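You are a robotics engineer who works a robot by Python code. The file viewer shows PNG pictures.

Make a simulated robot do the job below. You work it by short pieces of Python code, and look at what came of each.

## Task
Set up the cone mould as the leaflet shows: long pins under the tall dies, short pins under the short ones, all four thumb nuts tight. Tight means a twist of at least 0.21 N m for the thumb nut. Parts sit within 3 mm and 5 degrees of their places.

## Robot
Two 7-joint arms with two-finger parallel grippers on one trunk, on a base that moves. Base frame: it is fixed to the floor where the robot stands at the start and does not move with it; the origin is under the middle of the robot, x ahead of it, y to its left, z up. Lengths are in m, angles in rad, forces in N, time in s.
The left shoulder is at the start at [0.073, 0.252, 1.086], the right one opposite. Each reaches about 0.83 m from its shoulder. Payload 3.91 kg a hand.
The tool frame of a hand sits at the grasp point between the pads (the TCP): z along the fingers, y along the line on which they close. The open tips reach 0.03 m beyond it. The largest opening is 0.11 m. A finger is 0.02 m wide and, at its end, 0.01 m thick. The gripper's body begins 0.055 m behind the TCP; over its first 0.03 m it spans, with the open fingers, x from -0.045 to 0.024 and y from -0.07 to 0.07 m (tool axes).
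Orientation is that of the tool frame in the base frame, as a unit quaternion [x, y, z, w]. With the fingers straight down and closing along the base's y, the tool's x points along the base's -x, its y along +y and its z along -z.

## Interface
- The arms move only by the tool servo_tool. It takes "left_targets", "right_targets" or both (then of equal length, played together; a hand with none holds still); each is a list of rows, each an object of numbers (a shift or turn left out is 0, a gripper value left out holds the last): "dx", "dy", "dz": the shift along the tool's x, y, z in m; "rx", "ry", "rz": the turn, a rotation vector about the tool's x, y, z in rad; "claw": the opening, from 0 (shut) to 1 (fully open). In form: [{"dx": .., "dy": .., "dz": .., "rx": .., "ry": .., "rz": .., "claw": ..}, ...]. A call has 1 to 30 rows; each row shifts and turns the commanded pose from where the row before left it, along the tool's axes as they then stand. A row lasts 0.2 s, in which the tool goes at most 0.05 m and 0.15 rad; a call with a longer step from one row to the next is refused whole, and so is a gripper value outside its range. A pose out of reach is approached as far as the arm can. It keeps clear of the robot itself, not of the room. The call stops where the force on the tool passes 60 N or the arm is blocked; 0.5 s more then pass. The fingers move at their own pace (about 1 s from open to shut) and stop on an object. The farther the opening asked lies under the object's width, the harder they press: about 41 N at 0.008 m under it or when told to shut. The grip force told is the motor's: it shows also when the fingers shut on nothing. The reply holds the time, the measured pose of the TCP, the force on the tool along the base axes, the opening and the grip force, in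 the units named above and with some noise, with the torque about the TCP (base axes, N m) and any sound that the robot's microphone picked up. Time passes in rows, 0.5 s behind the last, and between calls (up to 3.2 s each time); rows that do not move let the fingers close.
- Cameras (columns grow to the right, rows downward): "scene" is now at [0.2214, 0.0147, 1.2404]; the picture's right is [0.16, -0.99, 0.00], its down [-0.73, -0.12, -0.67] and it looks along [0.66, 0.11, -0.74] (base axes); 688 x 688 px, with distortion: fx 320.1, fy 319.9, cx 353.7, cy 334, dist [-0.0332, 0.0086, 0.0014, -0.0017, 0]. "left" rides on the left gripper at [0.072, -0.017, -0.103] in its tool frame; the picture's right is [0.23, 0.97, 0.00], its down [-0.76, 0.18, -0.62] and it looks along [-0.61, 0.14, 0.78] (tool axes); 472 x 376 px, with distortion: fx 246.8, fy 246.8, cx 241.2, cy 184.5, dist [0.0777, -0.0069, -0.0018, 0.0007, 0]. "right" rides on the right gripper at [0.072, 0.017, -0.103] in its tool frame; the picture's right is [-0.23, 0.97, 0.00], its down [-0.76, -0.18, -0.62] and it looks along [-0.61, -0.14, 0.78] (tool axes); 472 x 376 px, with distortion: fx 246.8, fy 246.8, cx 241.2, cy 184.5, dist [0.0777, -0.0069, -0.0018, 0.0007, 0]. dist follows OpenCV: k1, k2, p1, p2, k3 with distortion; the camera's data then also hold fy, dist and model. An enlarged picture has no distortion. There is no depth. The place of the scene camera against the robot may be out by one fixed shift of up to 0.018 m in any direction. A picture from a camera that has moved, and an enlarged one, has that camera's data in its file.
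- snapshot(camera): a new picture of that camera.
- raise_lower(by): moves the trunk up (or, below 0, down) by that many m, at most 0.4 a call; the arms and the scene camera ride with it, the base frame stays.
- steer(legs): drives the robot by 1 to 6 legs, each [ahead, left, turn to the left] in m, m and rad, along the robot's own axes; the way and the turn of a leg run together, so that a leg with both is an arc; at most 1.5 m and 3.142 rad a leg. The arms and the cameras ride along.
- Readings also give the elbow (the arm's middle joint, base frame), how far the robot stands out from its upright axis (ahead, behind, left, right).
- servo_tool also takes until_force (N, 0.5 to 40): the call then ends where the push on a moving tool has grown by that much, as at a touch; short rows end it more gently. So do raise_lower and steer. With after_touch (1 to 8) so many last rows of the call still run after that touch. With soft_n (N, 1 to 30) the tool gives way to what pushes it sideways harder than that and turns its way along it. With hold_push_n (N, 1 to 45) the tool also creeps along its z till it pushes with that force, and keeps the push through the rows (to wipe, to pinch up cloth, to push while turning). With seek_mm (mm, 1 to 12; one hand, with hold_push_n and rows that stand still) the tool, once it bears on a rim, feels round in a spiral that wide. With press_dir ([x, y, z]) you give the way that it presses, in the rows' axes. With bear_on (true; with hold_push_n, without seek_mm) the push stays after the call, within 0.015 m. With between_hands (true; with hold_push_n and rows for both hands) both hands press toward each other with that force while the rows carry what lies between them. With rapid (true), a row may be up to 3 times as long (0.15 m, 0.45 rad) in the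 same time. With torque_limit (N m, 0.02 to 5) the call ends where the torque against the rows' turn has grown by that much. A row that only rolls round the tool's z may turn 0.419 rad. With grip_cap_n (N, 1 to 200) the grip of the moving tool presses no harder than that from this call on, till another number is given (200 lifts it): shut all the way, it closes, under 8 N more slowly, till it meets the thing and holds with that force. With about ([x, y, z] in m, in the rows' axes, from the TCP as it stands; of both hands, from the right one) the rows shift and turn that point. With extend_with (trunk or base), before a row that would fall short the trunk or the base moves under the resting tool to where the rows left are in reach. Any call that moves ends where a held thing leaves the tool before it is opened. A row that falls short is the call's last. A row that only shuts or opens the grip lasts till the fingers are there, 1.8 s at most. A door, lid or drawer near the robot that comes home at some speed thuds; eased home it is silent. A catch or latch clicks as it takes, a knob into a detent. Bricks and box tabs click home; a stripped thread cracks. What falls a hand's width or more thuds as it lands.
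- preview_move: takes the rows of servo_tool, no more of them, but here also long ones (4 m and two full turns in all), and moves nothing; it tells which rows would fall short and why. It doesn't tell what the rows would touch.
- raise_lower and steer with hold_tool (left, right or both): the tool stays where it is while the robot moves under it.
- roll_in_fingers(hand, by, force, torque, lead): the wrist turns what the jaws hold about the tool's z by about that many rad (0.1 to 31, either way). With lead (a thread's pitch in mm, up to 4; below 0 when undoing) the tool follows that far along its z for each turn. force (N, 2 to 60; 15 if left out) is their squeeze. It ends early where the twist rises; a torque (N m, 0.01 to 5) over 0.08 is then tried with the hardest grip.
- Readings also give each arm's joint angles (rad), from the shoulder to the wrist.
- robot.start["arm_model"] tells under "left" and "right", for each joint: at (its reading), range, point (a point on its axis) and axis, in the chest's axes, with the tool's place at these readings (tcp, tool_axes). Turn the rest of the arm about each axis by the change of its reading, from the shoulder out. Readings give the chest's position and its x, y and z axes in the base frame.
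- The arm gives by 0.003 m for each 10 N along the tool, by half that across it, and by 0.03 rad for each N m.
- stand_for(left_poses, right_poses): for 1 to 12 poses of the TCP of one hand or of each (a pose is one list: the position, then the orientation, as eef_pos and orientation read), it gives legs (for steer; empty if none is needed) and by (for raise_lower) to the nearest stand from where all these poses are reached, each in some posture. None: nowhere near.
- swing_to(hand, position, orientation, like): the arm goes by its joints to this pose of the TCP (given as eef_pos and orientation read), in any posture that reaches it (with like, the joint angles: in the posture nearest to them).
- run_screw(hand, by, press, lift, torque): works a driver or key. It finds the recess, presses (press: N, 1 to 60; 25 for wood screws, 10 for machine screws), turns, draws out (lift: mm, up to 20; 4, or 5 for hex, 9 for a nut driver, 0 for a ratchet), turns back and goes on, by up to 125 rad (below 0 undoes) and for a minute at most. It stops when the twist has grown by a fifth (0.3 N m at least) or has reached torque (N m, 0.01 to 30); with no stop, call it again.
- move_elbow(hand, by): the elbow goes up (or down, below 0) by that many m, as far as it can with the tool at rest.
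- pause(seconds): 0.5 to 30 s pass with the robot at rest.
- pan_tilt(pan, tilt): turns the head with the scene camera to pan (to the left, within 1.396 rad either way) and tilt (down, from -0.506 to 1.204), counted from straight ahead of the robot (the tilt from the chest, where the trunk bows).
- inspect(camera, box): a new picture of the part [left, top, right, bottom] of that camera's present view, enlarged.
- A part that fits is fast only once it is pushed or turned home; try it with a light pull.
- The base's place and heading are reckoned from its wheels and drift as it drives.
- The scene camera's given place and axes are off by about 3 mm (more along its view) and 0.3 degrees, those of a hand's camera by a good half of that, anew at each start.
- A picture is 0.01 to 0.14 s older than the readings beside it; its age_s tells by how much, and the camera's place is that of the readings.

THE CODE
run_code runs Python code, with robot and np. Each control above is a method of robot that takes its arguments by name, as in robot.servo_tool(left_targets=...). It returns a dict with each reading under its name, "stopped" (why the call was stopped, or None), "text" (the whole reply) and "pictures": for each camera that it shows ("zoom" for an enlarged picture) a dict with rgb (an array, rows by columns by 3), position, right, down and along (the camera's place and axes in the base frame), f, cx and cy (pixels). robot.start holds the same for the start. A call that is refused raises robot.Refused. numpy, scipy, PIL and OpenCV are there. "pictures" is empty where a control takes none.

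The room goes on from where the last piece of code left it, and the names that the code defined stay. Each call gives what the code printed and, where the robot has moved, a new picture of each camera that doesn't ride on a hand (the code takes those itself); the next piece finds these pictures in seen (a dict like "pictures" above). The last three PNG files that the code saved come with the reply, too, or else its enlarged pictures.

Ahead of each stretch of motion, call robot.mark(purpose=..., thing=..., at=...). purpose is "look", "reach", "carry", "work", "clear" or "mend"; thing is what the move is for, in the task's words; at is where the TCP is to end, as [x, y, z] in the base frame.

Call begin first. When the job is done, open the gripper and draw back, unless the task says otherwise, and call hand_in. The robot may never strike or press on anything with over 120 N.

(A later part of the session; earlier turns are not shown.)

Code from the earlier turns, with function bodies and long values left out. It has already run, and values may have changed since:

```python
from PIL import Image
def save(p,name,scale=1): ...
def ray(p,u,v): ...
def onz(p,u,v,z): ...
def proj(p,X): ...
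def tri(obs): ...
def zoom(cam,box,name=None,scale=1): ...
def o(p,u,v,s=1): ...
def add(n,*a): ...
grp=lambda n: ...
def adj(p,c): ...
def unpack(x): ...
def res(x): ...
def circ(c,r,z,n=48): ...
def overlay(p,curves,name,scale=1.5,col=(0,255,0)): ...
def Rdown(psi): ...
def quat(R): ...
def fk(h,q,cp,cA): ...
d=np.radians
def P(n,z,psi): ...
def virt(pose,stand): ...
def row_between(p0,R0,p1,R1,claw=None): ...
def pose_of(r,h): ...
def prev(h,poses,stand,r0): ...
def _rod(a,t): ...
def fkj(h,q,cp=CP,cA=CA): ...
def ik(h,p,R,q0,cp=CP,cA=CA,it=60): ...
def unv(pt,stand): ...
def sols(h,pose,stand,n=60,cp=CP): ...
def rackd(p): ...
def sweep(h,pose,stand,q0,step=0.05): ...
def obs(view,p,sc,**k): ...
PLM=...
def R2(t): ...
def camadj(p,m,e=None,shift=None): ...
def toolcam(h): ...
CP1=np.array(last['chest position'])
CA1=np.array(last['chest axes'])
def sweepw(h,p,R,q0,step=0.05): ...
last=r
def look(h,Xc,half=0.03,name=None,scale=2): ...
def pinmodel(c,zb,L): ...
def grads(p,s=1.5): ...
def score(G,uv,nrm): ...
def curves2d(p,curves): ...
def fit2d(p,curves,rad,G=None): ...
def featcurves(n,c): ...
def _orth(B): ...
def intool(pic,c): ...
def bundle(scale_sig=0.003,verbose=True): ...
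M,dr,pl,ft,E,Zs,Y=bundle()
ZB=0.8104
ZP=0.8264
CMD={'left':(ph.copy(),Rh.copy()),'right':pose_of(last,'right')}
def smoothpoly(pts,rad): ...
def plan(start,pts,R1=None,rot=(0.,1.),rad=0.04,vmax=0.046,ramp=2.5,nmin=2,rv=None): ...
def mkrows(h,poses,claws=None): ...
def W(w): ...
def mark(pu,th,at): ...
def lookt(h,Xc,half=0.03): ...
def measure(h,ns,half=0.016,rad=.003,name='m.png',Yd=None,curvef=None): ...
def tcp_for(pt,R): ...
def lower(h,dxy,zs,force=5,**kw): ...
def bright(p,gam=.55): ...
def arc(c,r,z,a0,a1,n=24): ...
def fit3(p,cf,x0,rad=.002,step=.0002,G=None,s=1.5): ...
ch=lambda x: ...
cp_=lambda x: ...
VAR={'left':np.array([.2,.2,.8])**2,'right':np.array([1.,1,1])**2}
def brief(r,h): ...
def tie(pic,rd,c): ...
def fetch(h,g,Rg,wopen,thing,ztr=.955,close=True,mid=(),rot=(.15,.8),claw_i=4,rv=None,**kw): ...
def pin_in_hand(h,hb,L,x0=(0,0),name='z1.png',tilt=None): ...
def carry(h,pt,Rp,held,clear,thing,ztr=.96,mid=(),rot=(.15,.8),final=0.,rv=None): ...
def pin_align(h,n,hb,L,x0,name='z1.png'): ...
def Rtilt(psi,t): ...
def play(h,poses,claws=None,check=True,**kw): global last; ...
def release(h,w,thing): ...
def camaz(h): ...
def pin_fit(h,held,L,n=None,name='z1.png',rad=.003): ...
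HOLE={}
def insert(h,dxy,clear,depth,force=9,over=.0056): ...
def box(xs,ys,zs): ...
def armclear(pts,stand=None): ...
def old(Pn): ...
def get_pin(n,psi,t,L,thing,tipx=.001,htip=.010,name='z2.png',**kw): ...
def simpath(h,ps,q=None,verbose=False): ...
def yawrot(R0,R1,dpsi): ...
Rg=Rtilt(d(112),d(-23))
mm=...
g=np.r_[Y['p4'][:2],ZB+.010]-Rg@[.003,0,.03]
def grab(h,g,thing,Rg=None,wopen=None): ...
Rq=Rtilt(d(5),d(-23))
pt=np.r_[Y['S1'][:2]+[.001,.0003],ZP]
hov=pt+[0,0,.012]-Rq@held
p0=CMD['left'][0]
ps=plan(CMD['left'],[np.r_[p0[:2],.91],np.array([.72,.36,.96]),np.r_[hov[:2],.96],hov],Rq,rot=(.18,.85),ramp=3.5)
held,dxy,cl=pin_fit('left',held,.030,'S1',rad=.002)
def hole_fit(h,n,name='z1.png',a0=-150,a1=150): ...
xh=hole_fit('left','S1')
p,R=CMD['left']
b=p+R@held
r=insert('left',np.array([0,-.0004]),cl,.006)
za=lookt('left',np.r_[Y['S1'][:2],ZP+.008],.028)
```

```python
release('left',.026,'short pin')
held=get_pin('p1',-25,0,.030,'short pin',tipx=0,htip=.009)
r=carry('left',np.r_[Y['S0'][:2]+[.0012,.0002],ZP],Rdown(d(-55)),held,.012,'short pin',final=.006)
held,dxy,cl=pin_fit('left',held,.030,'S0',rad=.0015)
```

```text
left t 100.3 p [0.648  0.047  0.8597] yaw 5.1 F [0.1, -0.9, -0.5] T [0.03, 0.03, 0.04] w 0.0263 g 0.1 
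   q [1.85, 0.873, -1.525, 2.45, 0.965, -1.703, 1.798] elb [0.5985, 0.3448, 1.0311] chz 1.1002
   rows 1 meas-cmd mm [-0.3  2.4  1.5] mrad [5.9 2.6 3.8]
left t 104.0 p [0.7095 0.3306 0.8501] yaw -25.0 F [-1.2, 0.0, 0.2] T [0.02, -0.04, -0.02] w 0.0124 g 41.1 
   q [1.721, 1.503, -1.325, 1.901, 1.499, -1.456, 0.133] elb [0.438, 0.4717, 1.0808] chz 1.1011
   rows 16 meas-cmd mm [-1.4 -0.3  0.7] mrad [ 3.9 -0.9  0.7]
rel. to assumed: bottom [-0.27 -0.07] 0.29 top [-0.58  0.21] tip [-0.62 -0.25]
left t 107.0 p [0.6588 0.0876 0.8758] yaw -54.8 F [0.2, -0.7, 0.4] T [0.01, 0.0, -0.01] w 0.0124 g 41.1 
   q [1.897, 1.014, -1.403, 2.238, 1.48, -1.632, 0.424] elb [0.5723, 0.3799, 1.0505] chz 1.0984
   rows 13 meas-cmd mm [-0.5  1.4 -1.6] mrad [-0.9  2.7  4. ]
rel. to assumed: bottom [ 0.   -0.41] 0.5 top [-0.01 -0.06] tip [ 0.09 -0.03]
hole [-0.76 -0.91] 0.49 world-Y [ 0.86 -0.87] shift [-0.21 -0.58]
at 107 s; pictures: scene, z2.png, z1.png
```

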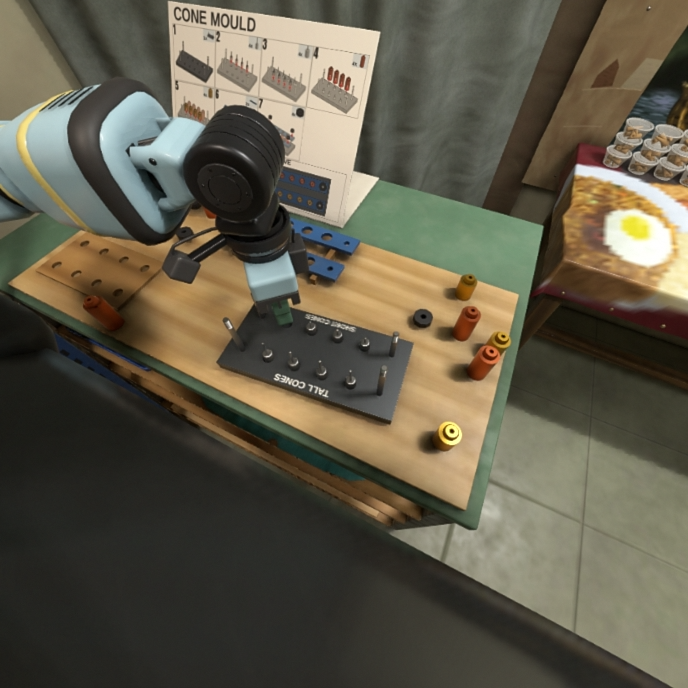

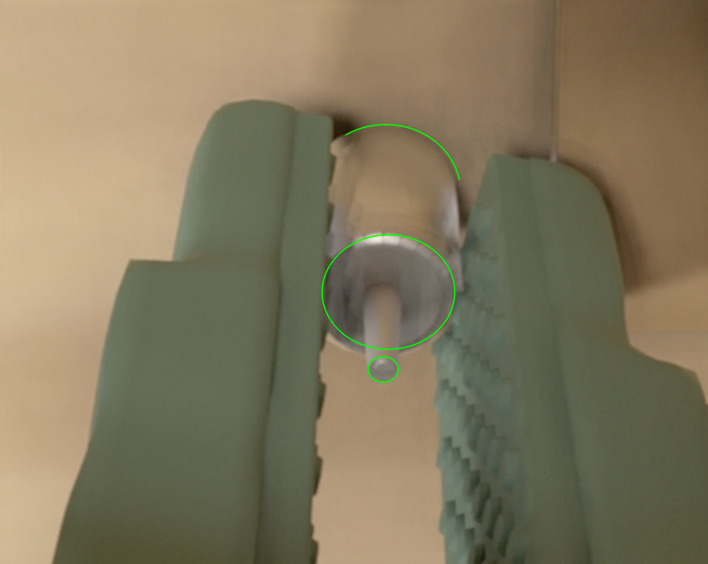

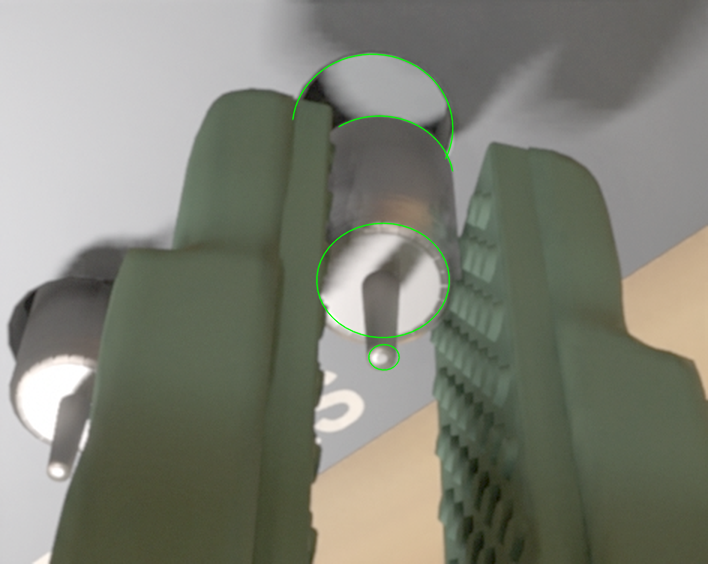

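```python
r=insert('left',dxy+[.0001,.0001],cl,.006)
assert r['left_eef_pos'][2]<CMD['left'][0][2]+1e-6 and (CMD['left'][0]+CMD['left'][1]@held)[2]<ZP-.004
release('left',.026,'short pin')
Rg=Rdown(d(-50));g=np.r_[Y['D1'][:2],ZB+.057];p0=CMD['left'][0]
simpath('left',plan(CMD['left'],[np.r_[p0[:2],.955],np.r_[g[:2],.94],g],Rg,rot=(.15,.8),ramp=3.5))
r=fetch('left',g,Rg,.046,'tall die')
za=lookt('left',np.r_[Y['D1'][:2],ZB+.04],.04)
overlay(bright(za),[circ(Y['D1'],.0135,ZB),circ(Y['D1'],.0135,ZB+.0505),circ(Y['D1'],.0072,ZB+.0585),circ(Y['D1'],.0028,ZB+.0585)],'z1.png',2)
zpins=zoom('scene',[235,290,385,405]);zpa=camadj(zpins,M['s']);cur=[]
for n in PLM:
    if n[0] in'TS': cur+=[circ(Y[n],.0056,ZP+.012),circ(Y[n],.0012,ZP+(.0385 if n[0]=='T' else .0236))]
overlay(bright(zpa,.7),cur,'z2.png',1.5)
```

```text
left t 110.1 p [0.6591 0.0866 0.861 ] yaw -54.7 F [-0.2, 0.5, 1.6] T [0.01, 0.0, -0.01] w 0.0124 g 40.5 
   q [1.861, 1.011, -1.417, 2.232, 1.436, -1.607, 0.422] elb [0.5708, 0.3804, 1.0435] chz 1.0984
   >> stopped in row 12 (left hand): the force on the tool changed by as much as was asked; the commanded pose now lies on the row's line, as far along as the tool got
   sank below the rim by 4.4 mm
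left t 110.6 p [0.659  0.0866 0.8609] yaw -54.8 F [-0.6, -0.5, -1.2] T [0.01, 0.0, -0.02] w 0.0263 g 0.0 
   q [1.861, 1.011, -1.417, 2.232, 1.436, -1.607, 0.422] elb [0.5708, 0.3804, 1.0435] chz 1.0984
   rows 1 meas-cmd mm [-0.1  0.8 -0.1] mrad [-0.9  2.7  4. ]
rows 13 min hand 0.138 arm 0.040 elbow centre 0.115 qmin [ 1.86  1.01 -1.49  2.23  1.45 -1.75 -0.33] qmax [ 2.02  1.88 -1.26  2.34  1.69 -1.41  0.43]
left t 114.2 p [0.5955 0.3535 0.8664] yaw -50.1 F [-0.5, -0.4, 0.8] T [0.0, -0.02, -0.02] w 0.0245 g 41.4 
   q [1.855, 1.868, -1.475, 2.243, 1.541, -1.414, -0.323] elb [0.3203, 0.4846, 1.1077] chz 1.0985
   rows 15 meas-cmd mm [-0.3  1.3 -1. ] mrad [-1.   2.7 -1. ]
at 114 s; pictures: scene, z1.png, z2.png
```

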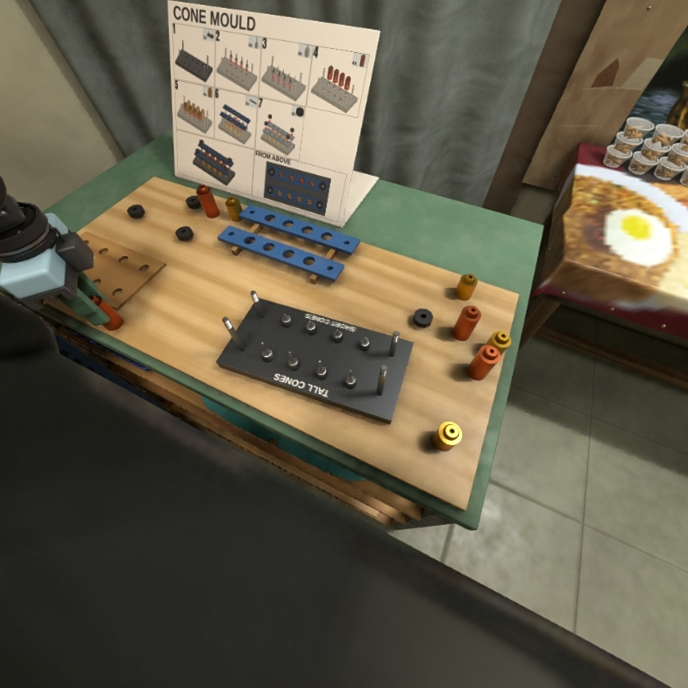

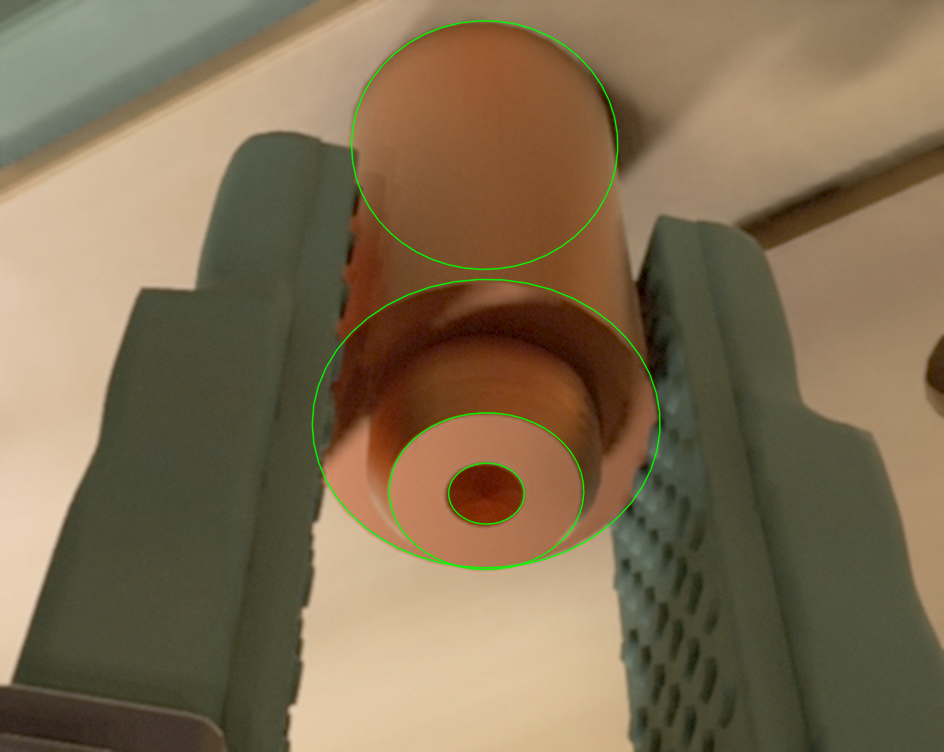

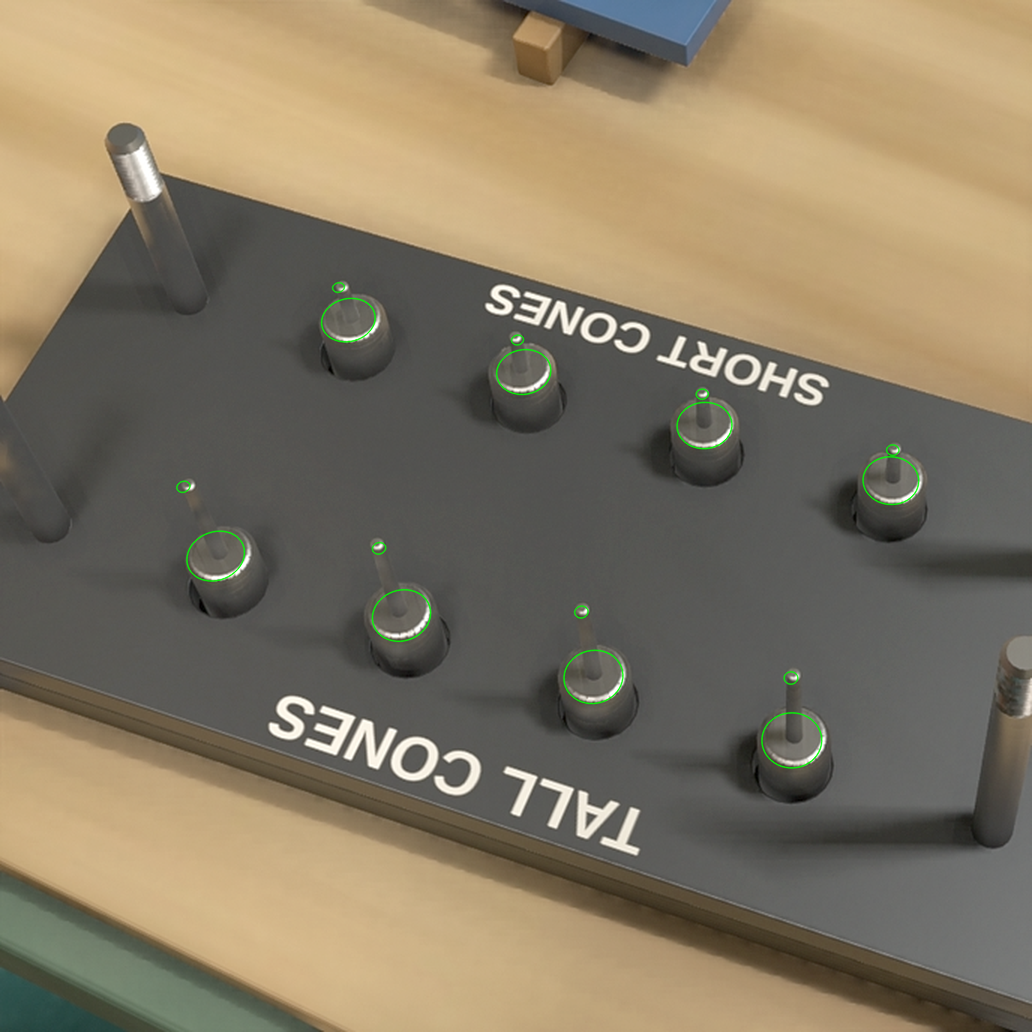

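```python
PSI=pl[2]-np.pi/2
def die_fit(h,held,Hd,n=None,name='z1.png',rad=.0015):
    p,R=CMD[h];b=p+R@held;a=camaz(h);za=lookt(h,b+[0,0,Hd*.45],.047);G=grads(za)
    cb=lambda x:[arc(x,.0133,b[2]+.0002,a-75,a+70,40)];ct=lambda x:[circ(x,.0028,b[2]+Hd,24),circ(x,.0072,b[2]+Hd)];cs=lambda x:[arc(x,.0133,b[2]+Hd-.008,a-60,a+50),arc(x,.0133,b[2]+Hd-.008,a+110,a+150,12),arc(x,.0133,b[2]+Hd-.008,a-150,a-110,12)]
    xt,s2=fit3(za,ct,b[:2],rad=rad,G=G);xb,s1=fit3(za,cb,xt,rad=.001,G=G);xs,s3=fit3(za,cs,xt,rad=.0006,G=G)
    Rl=R2(np.radians(a))@np.diag([1,-1]);tl=lambda x:(Rl.T@(x-b[:2])*1000).round(2)
    print('die rel. to assumed: bottom',tl(xb),round(s1,2),'shoulder',tl(xs),'top',tl(xt));cur=cb(xb)+ct(xt)+cs(xs)
    xb=xb*.6+xt*.2+xs*.2;out=[R.T@(np.r_[xb,b[2]]-p)];im=[]
    overlay(bright(za,.7),cur,name,1.3);im.append(np.array(Image.open(name)))
    if n:
        zb=lookt(h,np.r_[Y[n][:2],ZP+.010],.022);G=grads(zb)
        cm=lambda x:[arc(x,.0056,ZP+.012,a-120,a+120,40)];ch=lambda x:[arc(x,.0079,ZP,a-95,a+95,40)]
        xm,s4=fit3(zb,cm,Y[n][:2]+[.001,0],rad=.002,G=G);xh,s5=fit3(zb,ch,Y[n][:2]+[.001,0],rad=.002,G=G)
        print('pin top',tl(xm),round(s4,2),'world-Y',((xm-Y[n][:2])*1000).round(2),'| hole',tl(xh),round(s5,2),'world-Y',((xh-Y[n][:2])*1000).round(2));out+=[xm-xb,xh-xb,b[2]-ZP]
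        overlay(bright(zb,.8),cm(xm)+ch(xh),name,1.3);im.append(np.array(Image.open(name)))
        Image.fromarray(np.hstack(im)).save(name)
    return out
held=Rg.T@(np.r_[Y['D1'][:2],ZB]-g);HT=.0585;HS=.0403
held,=die_fit('left',held,HT,name='z2.png')
r=carry('left',np.r_[Y['T0'][:2]+[.0013,-.0003],ZP],Rdown(PSI),held,.066,'tall die',ztr=.97)
held,dp,dh,cl=die_fit('left',held,HT,'T0')
```

```text
die rel. to assumed: bottom [-0.16 -0.5 ] 0.53 shoulder [-0.48 -0.04] top [-0.49 -0.07]
left t 116.9 p [0.6011 0.0898 0.9494] yaw -92.9 F [-0.3, 0.2, -2.2] T [-0.01, 0.03, -0.04] w 0.0245 g 41.0 
   q [1.991, 1.047, -1.257, 2.431, 1.702, -1.756, -0.063] elb [0.5658, 0.3905, 1.0799] chz 1.1001
   rows 12 meas-cmd mm [ 1.   1.1 -0. ] mrad [-1.4  1.5  4.5]
die rel. to assumed: bottom [ 0.31 -0.33] 0.65 shoulder [ 0.8  -0.14] top [ 0.95 -0.1 ]
pin top [-1.44 -0.24] 0.45 world-Y [ 1.04 -1.67] | hole [-0.51 -0.49] 0.57 world-Y [ 0.84 -0.72]
at 117 s; pictures: scene, z2.png, z1.png
```

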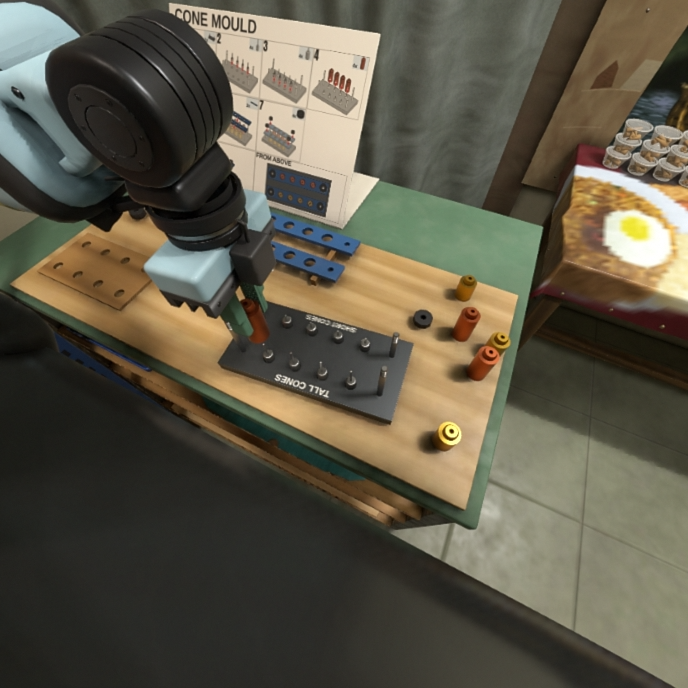

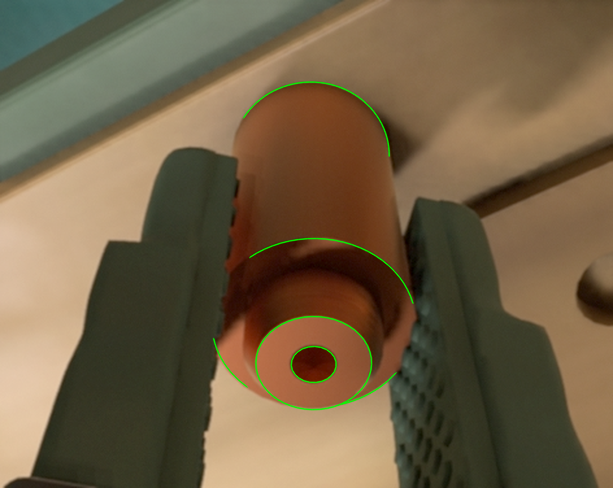

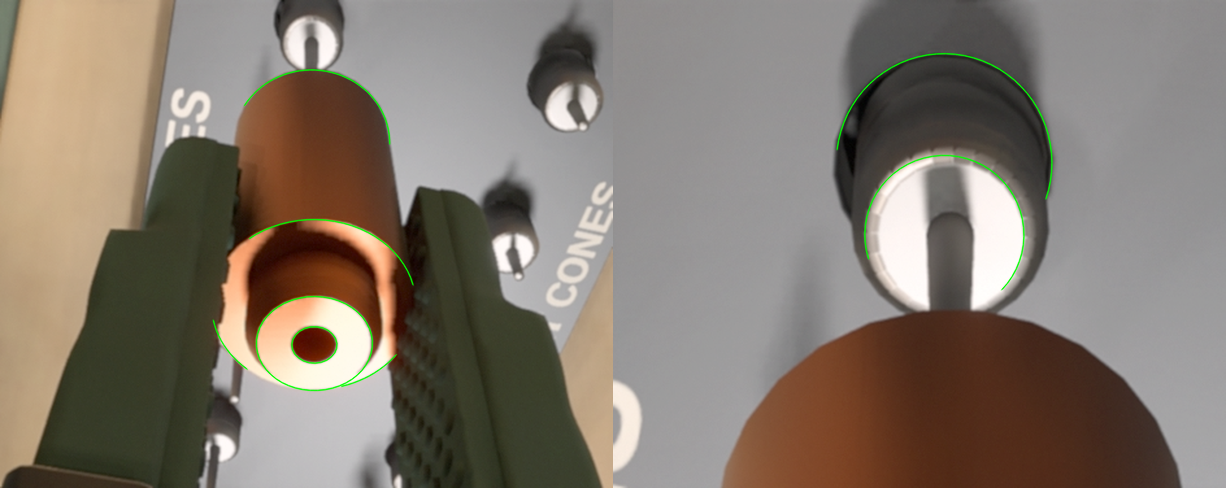

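```python
def die3(zc,b,Hd,a):
    cf=lambda x:[circ(x,.0028,x[2]+Hd,24),circ(x,.0072,x[2]+Hd),arc(x,.0133,x[2]+Hd-.008,a-60,a+50),arc(x,.0133,x[2]+Hd-.008,a+115,a+150,12),arc(x,.0133,x[2]+Hd-.008,a-150,a-115,12),arc(x,.0133,x[2]+.0002,a-75,a+70,40)]
    G=grads(zc);best=None
    for dz in(-.002,-.001,0,.001):
        x,s=fit3(zc,cf,b+[0,0,dz],rad=.0014,G=G)
        if best is None or s>best[1]: best=(x,s)
    return best[0],best[1],cf
p_,R_=za['tool'];x,s,cf=die3(za,np.r_[Y['D1'][:2],ZB],HT,130);print('on the board',R_.T@(x-p_)*1000,s)
p,R=CMD['left'];b=p+R@held;zc=lookt('left',b+[0,0,.025],.04);x,s,cf=die3(zc,b,HT,camaz('left'));print('now',R.T@(x-p)*1000,s,held*1000)
overlay(bright(zc,.7),cf(x),'z1.png',2)
def pin_top(h,n,name='z2.png',sc=1.3):
    a=camaz(h);zb=lookt(h,np.r_[Y[n][:2],ZP+.010],.022);G=grads(zb)
    cm=lambda x:[arc(x,.00535,ZP+.012,a-135,a+135,40)];ch=lambda x:[arc(x,.0078,ZP,a-110,a+110,40)]
    xm,s4=fit3(zb,cm,Y[n][:2]+[.001,0],rad=.002,G=G);xh,s5=fit3(zb,ch,Y[n][:2]+[.001,0],rad=.002,G=G)
    print('pin top world-Y',((xm-Y[n][:2])*1000).round(2),round(s4,2),'| hole',((xh-Y[n][:2])*1000).round(2),round(s5,2));overlay(bright(zb,.8),cm(xm)+ch(xh),name,sc);return xm,xh
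xm,xh=pin_top('left','T0');print('die-Y',(x[:2]-Y['T0'][:2])*1000)
```

```text
on the board [ 0.1599 -0.3087 55.986 ] 0.48871409595366844
now [-0.2525 -0.2794 58.274 ] 0.5960247885212728 [ 0.2461 -0.5705 57.    ]
pin top world-Y [ 0.83 -1.22] 0.37 | hole [ 0.81 -0.61] 0.53
die-Y [ 1.4013 -0.2081]
at 117 s; pictures: z1.png, z2.png
```

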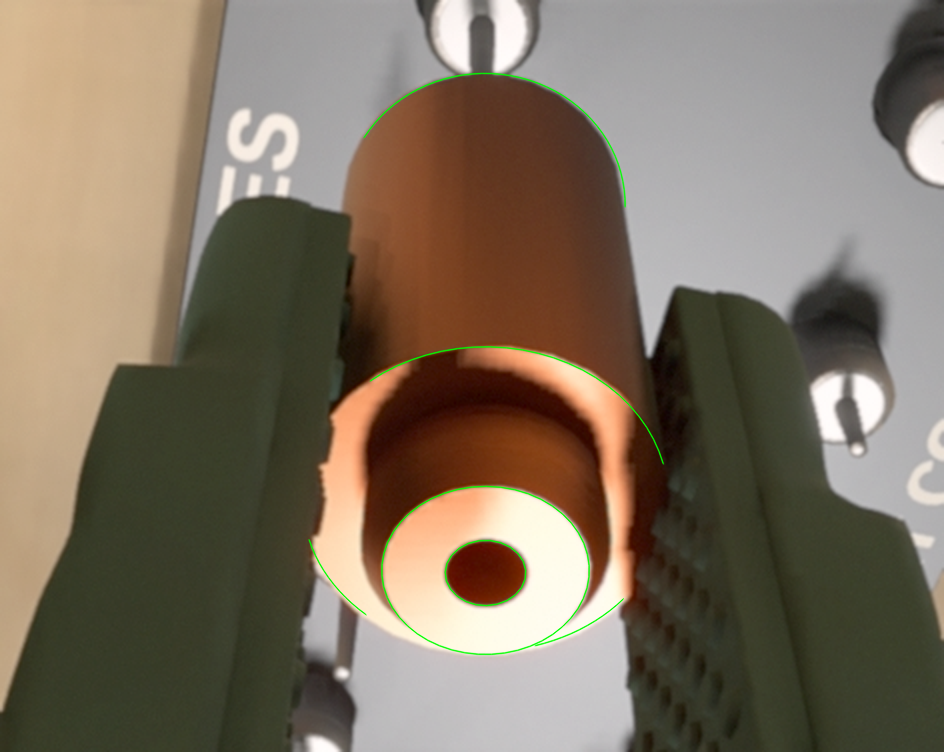

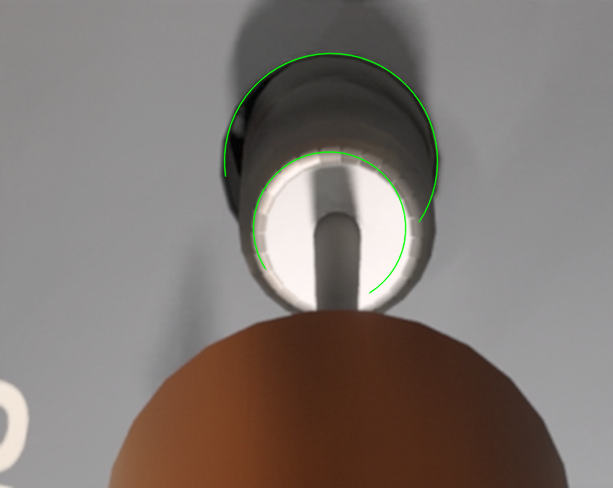

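```python
def sink(h,dxy,clear,slow_from,force=9,over=.005,dxy2=(0,0),step=.002):
    p0,R0=CMD[h];hs=list(np.linspace(clear,slow_from,max(2,int(np.ceil((clear-slow_from)/.005))+1))[1:])+list(np.arange(slow_from-step,-over-1e-4,-step));ps=[]
    for i,hh in enumerate(hs):
        f=np.clip((slow_from-.005-hh)/.005,0,1)
        ps.append((p0+np.r_[np.array(dxy)*min(1,(i+1)/2)+f*np.array(dxy2),hh-clear],R0))
    r=play(h,ps,until_force=force);print('   height left %.1f mm'%((r[h+'_eef_pos'][2]-(p0[2]-clear))*1000));return r
r=sink('left',[-.00025,-.0009],x[2]-ZP,.015,dxy2=(-.0002,.0003))
za=lookt('left',np.r_[Y['T0'][:2],ZP+.025],.04)
overlay(bright(za,.7),[circ(Y['T0'][:2]+[.0008,-.0006],.0133,ZP)],'z1.png',1.3)
```

```text
left t 121.2 p [0.5994 0.0871 0.8859] yaw -92.9 F [0.4, -0.9, 1.1] T [0.05, 0.01, -0.02] w 0.0245 g 40.9 
   q [1.845, 1.058, -1.34, 2.447, 1.492, -1.67, -0.082] elb [0.5601, 0.3922, 1.0482] chz 1.1001
   >> stopped in row 19 (left hand): the force on the tool changed by as much as was asked; the commanded pose now lies on the row's line, as far along as the tool got
   height left 1.2 mm
at 121 s; pictures: scene, z1.png
```

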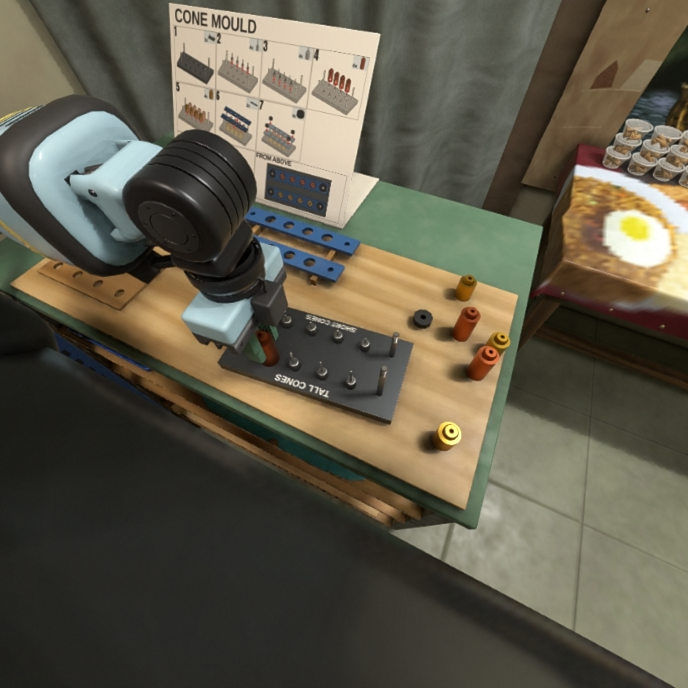

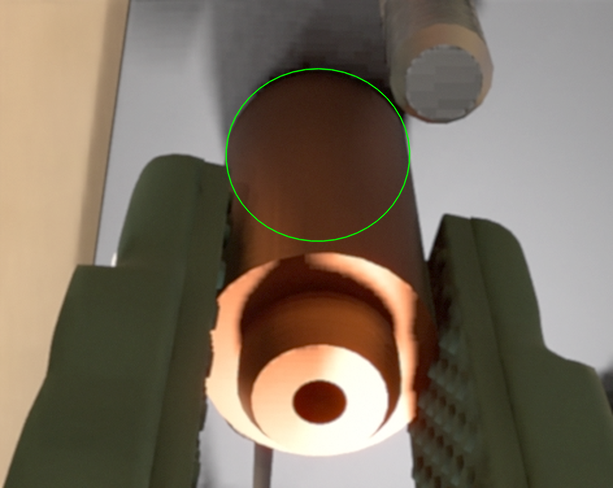

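```python
def die_meas(h,held,Hd,n=None,name='z1.png'):
    p,R=CMD[h];b=p+R@held;a=camaz(h);zc=lookt(h,b+[0,0,Hd*.45],.043);x,s,cf=die3(zc,b,Hd,a)
    hn=R.T@(x-p);print('die in tool',(hn*1000).round(2),round(s,2));overlay(bright(zc,.7),cf(x),name,1.2)
    if not n: return hn
    im=[np.array(Image.open(name))];zb=lookt(h,np.r_[Y[n][:2],ZP+.010],.022);G=grads(zb,1.2)
    cm=lambda x:[arc(x,.00495,ZP+.012,a-135,a+135,40),arc(x,.0059,ZP+.0118,a-135,a+135,40),arc(x,.0069,ZP+.0105,a+70,a+125,12),arc(x,.0069,ZP+.0105,a-125,a-70,12)];ch=lambda x:[arc(x,.0078,ZP,a-110,a+110,40)]
    x0=Y[n][:2]+OFF[h]
    xm,s4=fit3(zb,cm,x0,rad=.002,G=G);xh,s5=fit3(zb,ch,x0,rad=.002,G=G)
    print('rel. Y: die',((x[:2]-Y[n][:2])*1000).round(2),'pin top',((xm-Y[n][:2])*1000).round(2),round(s4,2),'| hole',((xh-Y[n][:2])*1000).round(2),round(s5,2))
    overlay(bright(zb,.8),cm(xm)+ch(xh),name,1.2);im.append(np.array(Image.open(name)));Image.fromarray(np.hstack(im)).save(name)
    return hn,x,xm,xh
OFF={'left':np.array([.001,-.0003]),'right':np.array([0.,0.])}
release('left',.038,'tall die')
Rg=Rdown(d(-50));g=np.r_[Y['D2'][:2],ZB+.055]
r=fetch('left',g,Rg,.044,'tall die');assert .023<r['left_gripper_width']<.026 and not r['stopped']
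held=die_meas('left',np.array([0,0,.055]),HT,name='z2.png')
r=carry('left',np.r_[Y['T1'][:2]+OFF['left'],ZP],Rdown(PSI),held,.066,'tall die',ztr=.97)
held,x,xm,xh=die_meas('left',held,HT,'T1')
```

```text
left t 122.0 p [0.5994 0.0871 0.8859] yaw -92.9 F [0.2, 0.6, 0.2] T [0.0, -0.01, 0.0] w 0.0386 g 0.0 
   q [1.845, 1.058, -1.34, 2.447, 1.492, -1.67, -0.082] elb [0.5601, 0.3922, 1.0482] chz 1.1001
   rows 1 meas-cmd mm [-0.3 -1.1  0. ] mrad [-1.4  1.5  4.5]
left t 125.7 p [0.8747 0.3362 0.8649] yaw -50.0 F [1.1, 0.1, 0.1] T [-0.01, -0.03, 0.0] w 0.0266 g 41.3 
   q [1.887, 1.018, -1.309, 1.119, 1.429, -1.592, -0.618] elb [0.5702, 0.3818, 1.0517] chz 1.0985
   rows 16 meas-cmd mm [-1.3 -0.4 -0.5] mrad [4.5 0.1 0.9]
Traceback (most recent call last):
  File "code60", line 16, in <module>
    r=fetch('left',g,Rg,.044,'tall die');assert .023<r['left_gripper_width']<.026 and not r['stopped']
                                                ^^^^^^^^^^^^^^^^^^^^^^^^^^^^^^^^^^^^^^^^^^^^^^^^^^^^^^
AssertionError
at 126 s; pictures: scene
```

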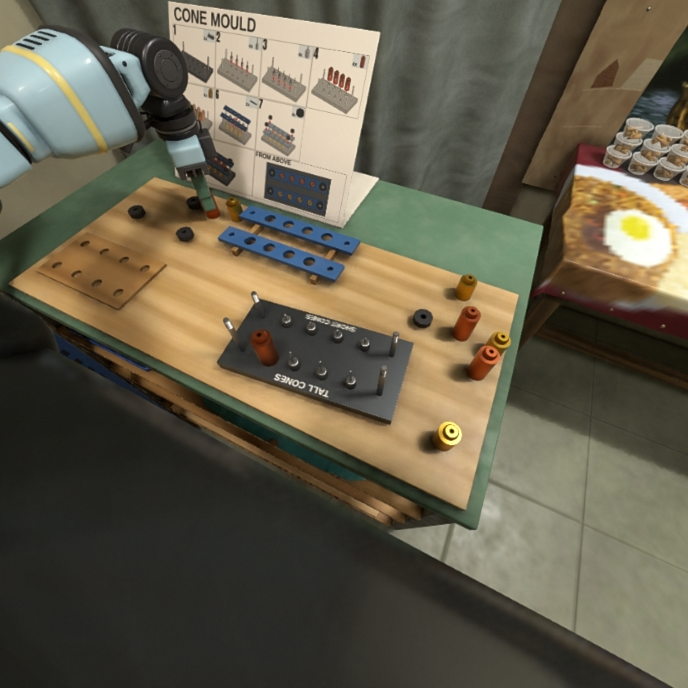

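```python
held=die_meas('left',np.array([0,0,.055]),HT,name='z1.png')
ms=measure('scene',['q'],Yd={'q':np.r_[Y['T0'][:2],ZP+HT]},curvef=lambda n,c:[circ(c,.0028,c[2]),circ(c,.0072,c[2])],half=.06,rad=.003,name=None)
overlay(camadj(ms['q']['z'],M['s']),[circ(Y['T0'],.0133,ZP),circ(Y['T0'],.0072,ZP+HT)],'z2.png',1)
```

```text
die in tool [ 0.8  -0.31 53.74] 0.46
q off mm [ 1.08 -0.43] score 0.448
at 126 s; pictures: z1.png, z2.png
```

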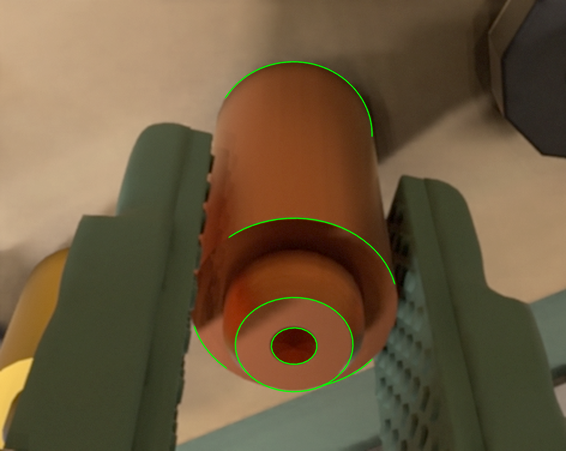

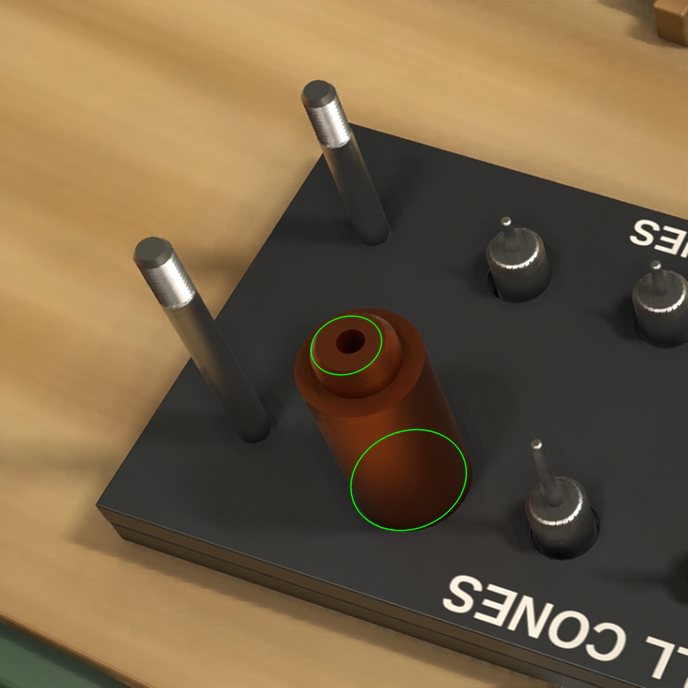

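```python
r=carry('left',np.r_[Y['T1'][:2]+OFF['left'],ZP],Rdown(PSI),held,.066,'tall die',ztr=.97)
held,x,xm,xh=die_meas('left',held,HT,'T1')
```

```text
left t 129.1 p [0.5964 0.0479 0.946 ] yaw -93.0 F [-0.1, -1.1, -2.0] T [-0.02, 0.0, 0.02] w 0.0266 g 41.0 
   q [2.005, 0.883, -1.276, 2.396, 1.695, -1.77, 0.061] elb [0.6031, 0.3487, 1.0717] chz 1.0975
   rows 15 meas-cmd mm [-1.1  0.2 -0.1] mrad [4.4 4.1 3.1]
die in tool [ 0.65 -0.32 53.94] 0.58
rel. Y: die [ 0.93 -0.44] pin top [ 2.71 -0.03] 0.41 | hole [ 1.98 -0.53] 0.52
at 129 s; pictures: scene, z1.png
```

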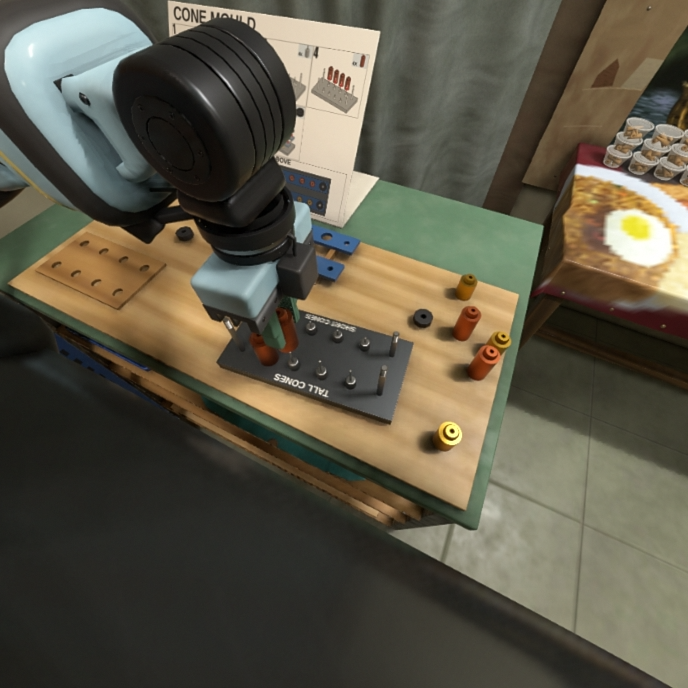

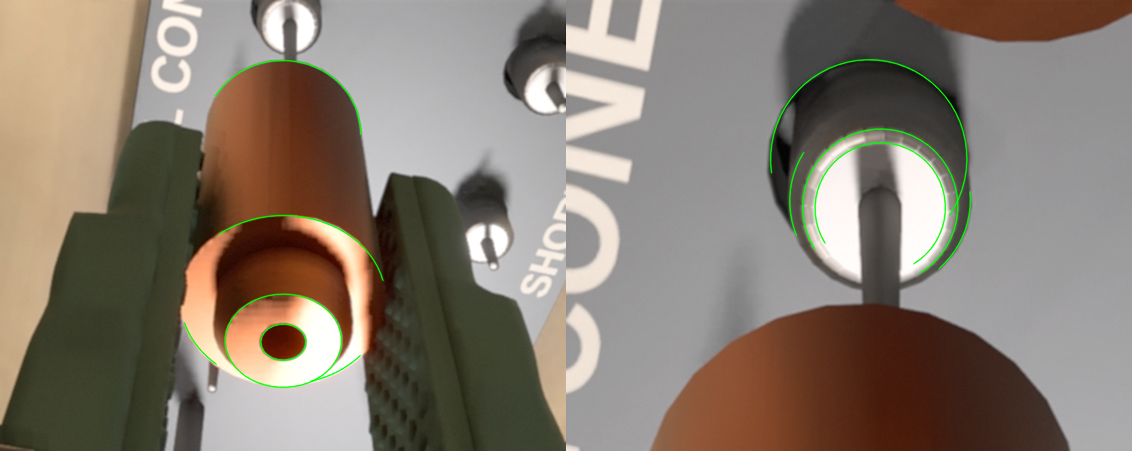

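```python
r=sink('left',[.0015,.00045],x[2]-ZP-.0005,.015,dxy2=(-.0004,-.0002))
za=lookt('left',np.r_[Y['T1'][:2],ZP+.025],.04)
overlay(bright(za,.7),[circ(xh,.0133,ZP)],'z1.png',1.2)
```

```text
left t 133.8 p [0.5979 0.0462 0.8829] yaw -93.1 F [0.7, 0.2, -0.7] T [-0.01, 0.0, 0.02] w 0.0266 g 40.9 
   q [1.862, 0.899, -1.365, 2.403, 1.485, -1.696, 0.03] elb [0.5943, 0.3513, 1.041] chz 1.0974
   >> stopped in row 21 (left hand): the force on the tool changed by as much as was asked; the commanded pose now lies on the row's line, as far along as the tool got
   height left 2.1 mm
at 134 s; pictures: scene, z1.png
```

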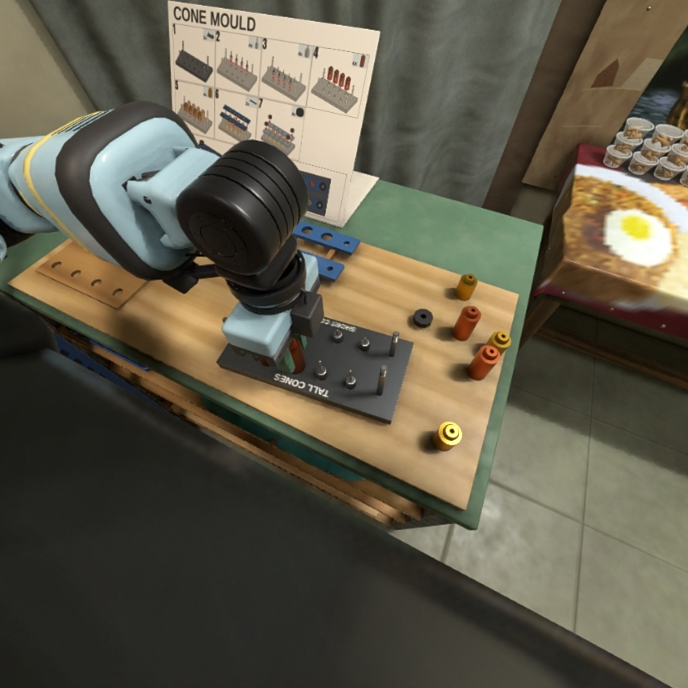

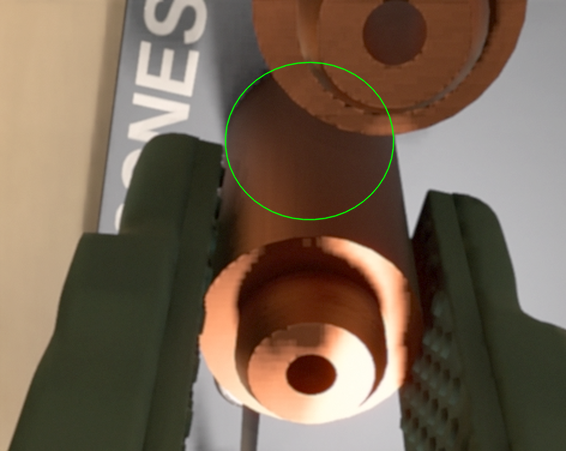

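```python
release('left',.038,'tall die')
gL=np.r_[Y['d1'][:2]+[.0005,0],ZB+.042]
r=fetch('left',gL,Rdown(d(-96)),.042,'short die');assert .023<r['left_gripper_width']<.028 and not r['stopped']
heldL=die_meas('left',np.array([0,0,.042]),HS,name='z2.png')
phr=np.r_[Y['D3'][:2],.93];Rhr=Rdown(d(-30));q0=np.array(last['right_joint angles'])
qg,pts=ik('right',phr,Rhr,q0,CP1,CA1,200);print(qg,pts[3])
for t in np.linspace(0,1,6):
    p,R,pts,_=fkj('right',q0+t*(qg-q0),CP1,CA1);print(p.round(3),R[:,2].round(2),pts[3].round(3))
for n,z,psi in(('T2',.97,-93),('T2',.88,-93),('S1',.86,-93),('d2',.85,-93),('d4',.85,-93),('uR',.95,-93)):
    q,pts=ik('right',np.r_[Y[n][:2],z],Rdown(d(psi)),qg,CP1,CA1,200);print(n,q,pts[3])
```

```text
left t 134.4 p [0.598  0.0462 0.8829] yaw -93.1 F [0.1, -0.9, -0.5] T [0.02, -0.01, -0.01] w 0.0382 g 0.0 
   q [1.862, 0.899, -1.363, 2.403, 1.485, -1.696, 0.03] elb [0.5943, 0.3513, 1.041] chz 1.0975
   rows 1 meas-cmd mm [-0.5 -1.7  0. ] mrad [5.7 2.7 1.7]
left t 138.3 p [0.88   0.2847 0.852 ] yaw -96.1 F [-0.4, -0.6, 0.8] T [0.0, 0.02, -0.01] w 0.0255 g 41.0 
   q [1.855, 0.953, -1.285, 1.175, 1.408, -1.587, -1.309] elb [0.5844, 0.3687, 1.0425] chz 1.0961
   rows 17 meas-cmd mm [-0.7  0.3 -0.4] mrad [-4.2  1.6 -1.3]
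die in tool [ 1.69 -0.5  39.14] 0.59
[ 2.1286  0.3436 -1.4956  1.7981 -1.5326  1.6462 -1.3303] [ 0.5509 -0.4817  1.0957]
[ 0.581 -0.316  1.131] [-0. -0. -1.] [ 0.476 -0.569  1.18 ]
[ 0.607 -0.291  1.096] [-0.01  0.01 -1.  ] [ 0.495 -0.553  1.166]
[ 0.628 -0.267  1.057] [-0.02  0.01 -1.  ] [ 0.512 -0.536  1.15 ]
[ 0.645 -0.243  1.016] [-0.02  0.01 -1.  ] [ 0.527 -0.519  1.133]
[ 0.658 -0.22   0.974] [-0.01  0.   -1.  ] [ 0.54  -0.501  1.115]
[ 0.665 -0.196  0.93 ] [-0.  0. -1.] [ 0.551 -0.482  1.096]
T2 [ 2.2415 -0.218  -1.4666  1.5411 -1.4418  1.6488  0.0837] [ 0.5739 -0.2979  1.1323]
T2 [ 2.0628 -0.2147 -1.5821  1.5665 -1.6144  1.5686  0.0942] [ 0.577  -0.2993  1.072 ]
S1 [ 2.0253 -0.3677 -1.5993  1.1684 -1.6417  1.5415 -0.1492] [ 0.5655 -0.2493  1.0611]
d2 [ 1.9944  0.3113 -1.62    2.1296 -1.7065  1.5568  0.1345] [ 0.5531 -0.4714  1.0484]
d4 [ 2.0172  0.0098 -1.5694  1.0239 -1.6481  1.5242 -0.6716] [ 0.5778 -0.374   1.0566]
uR [ 2.1936  0.0236 -1.4869  1.813  -1.4663  1.633   0.1089] [ 0.5772 -0.3786  1.1178]
at 138 s; pictures: scene, z2.png
```

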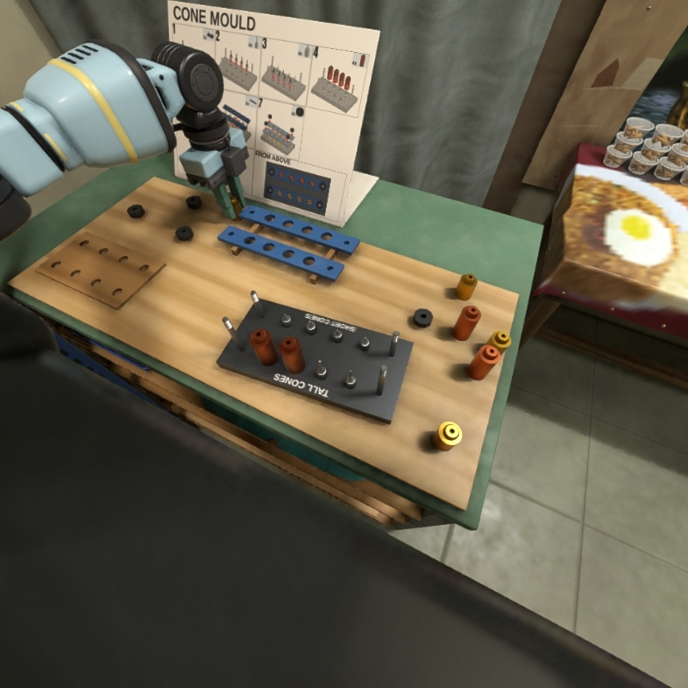

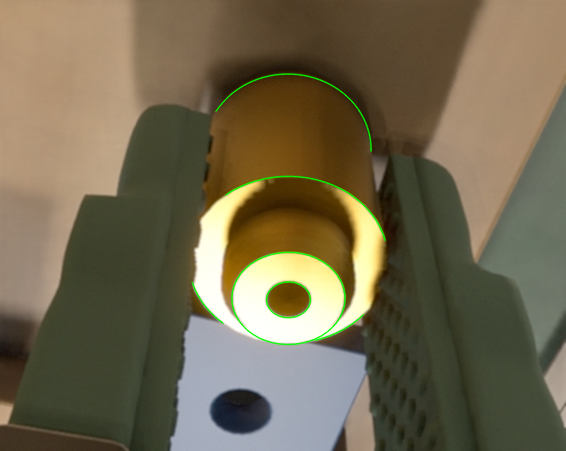

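```python
zc=lookt('left',np.r_[Y['d1'][:2],ZB+.02],.035);a=camaz('left')
cf=lambda x:[circ(x,.0028,ZB+x[4],24),circ(x,x[3],ZB+x[4]),arc(x,x[2],ZB+x[5],a-60,a+50),arc(x,x[2],ZB+x[5],a+115,a+150,12),arc(x,x[2],ZB+x[5],a-150,a-115,12),arc(x,x[2],ZB+.0001,a-75,a+70,40)]
b=gL+CMD['left'][1]@[.0003,-.0003,0]
for H0 in(.039,.040):
    x,s=fit3(zc,cf,[*b[:2],.0135,.0073,H0,H0-.008],rad=.001);print((x-[*b[:2],0,0,0,0])*1000,s)
overlay(bright(zc,.8),cf(x),'z1.png',2)
mark('reach','tall die',np.r_[Y['D3'][:2],ZB+.055])
r=robot.swing_to(hand='right',position=phr.tolist(),orientation=quat(Rhr),like=qg.tolist());last=r;brief(r,'right')
CMD['right']=(phr.copy(),Rhr.copy());VAR['right']=np.array([.1,.1,.1])**2
mm=measure('right',['D3','D4','d3','d4','N4','vR'],rad=.003)
```

```text
[ 0.0902  0.2327 13.5074  7.27   41.2155 33.3454] 0.6021158094321861
[ 0.1081  0.2336 13.5067  7.2534 41.1884 33.353 ] 0.6018637275970562
right t 139.7 p [ 0.6643 -0.1968  0.931 ] yaw -29.9 F [-0.9, 0.2, -0.5] T [-0.01, 0.01, -0.01] w 0.1102 g 0.1 
   q [2.114, 0.342, -1.48, 1.803, -1.546, 1.663, -1.326] elb [0.5534, -0.4815, 1.0886] chz 1.0959
D3 off mm [0.73 1.04] score 0.809
D4 off mm [0.84 0.97] score 0.535
d3 off mm [0.67 1.11] score 0.716
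d4 off mm [0.38 0.87] score 0.417
N4 off mm [0.96 0.98] score 0.549
vR out of view
at 140 s; pictures: scene, z1.png, m.png
```

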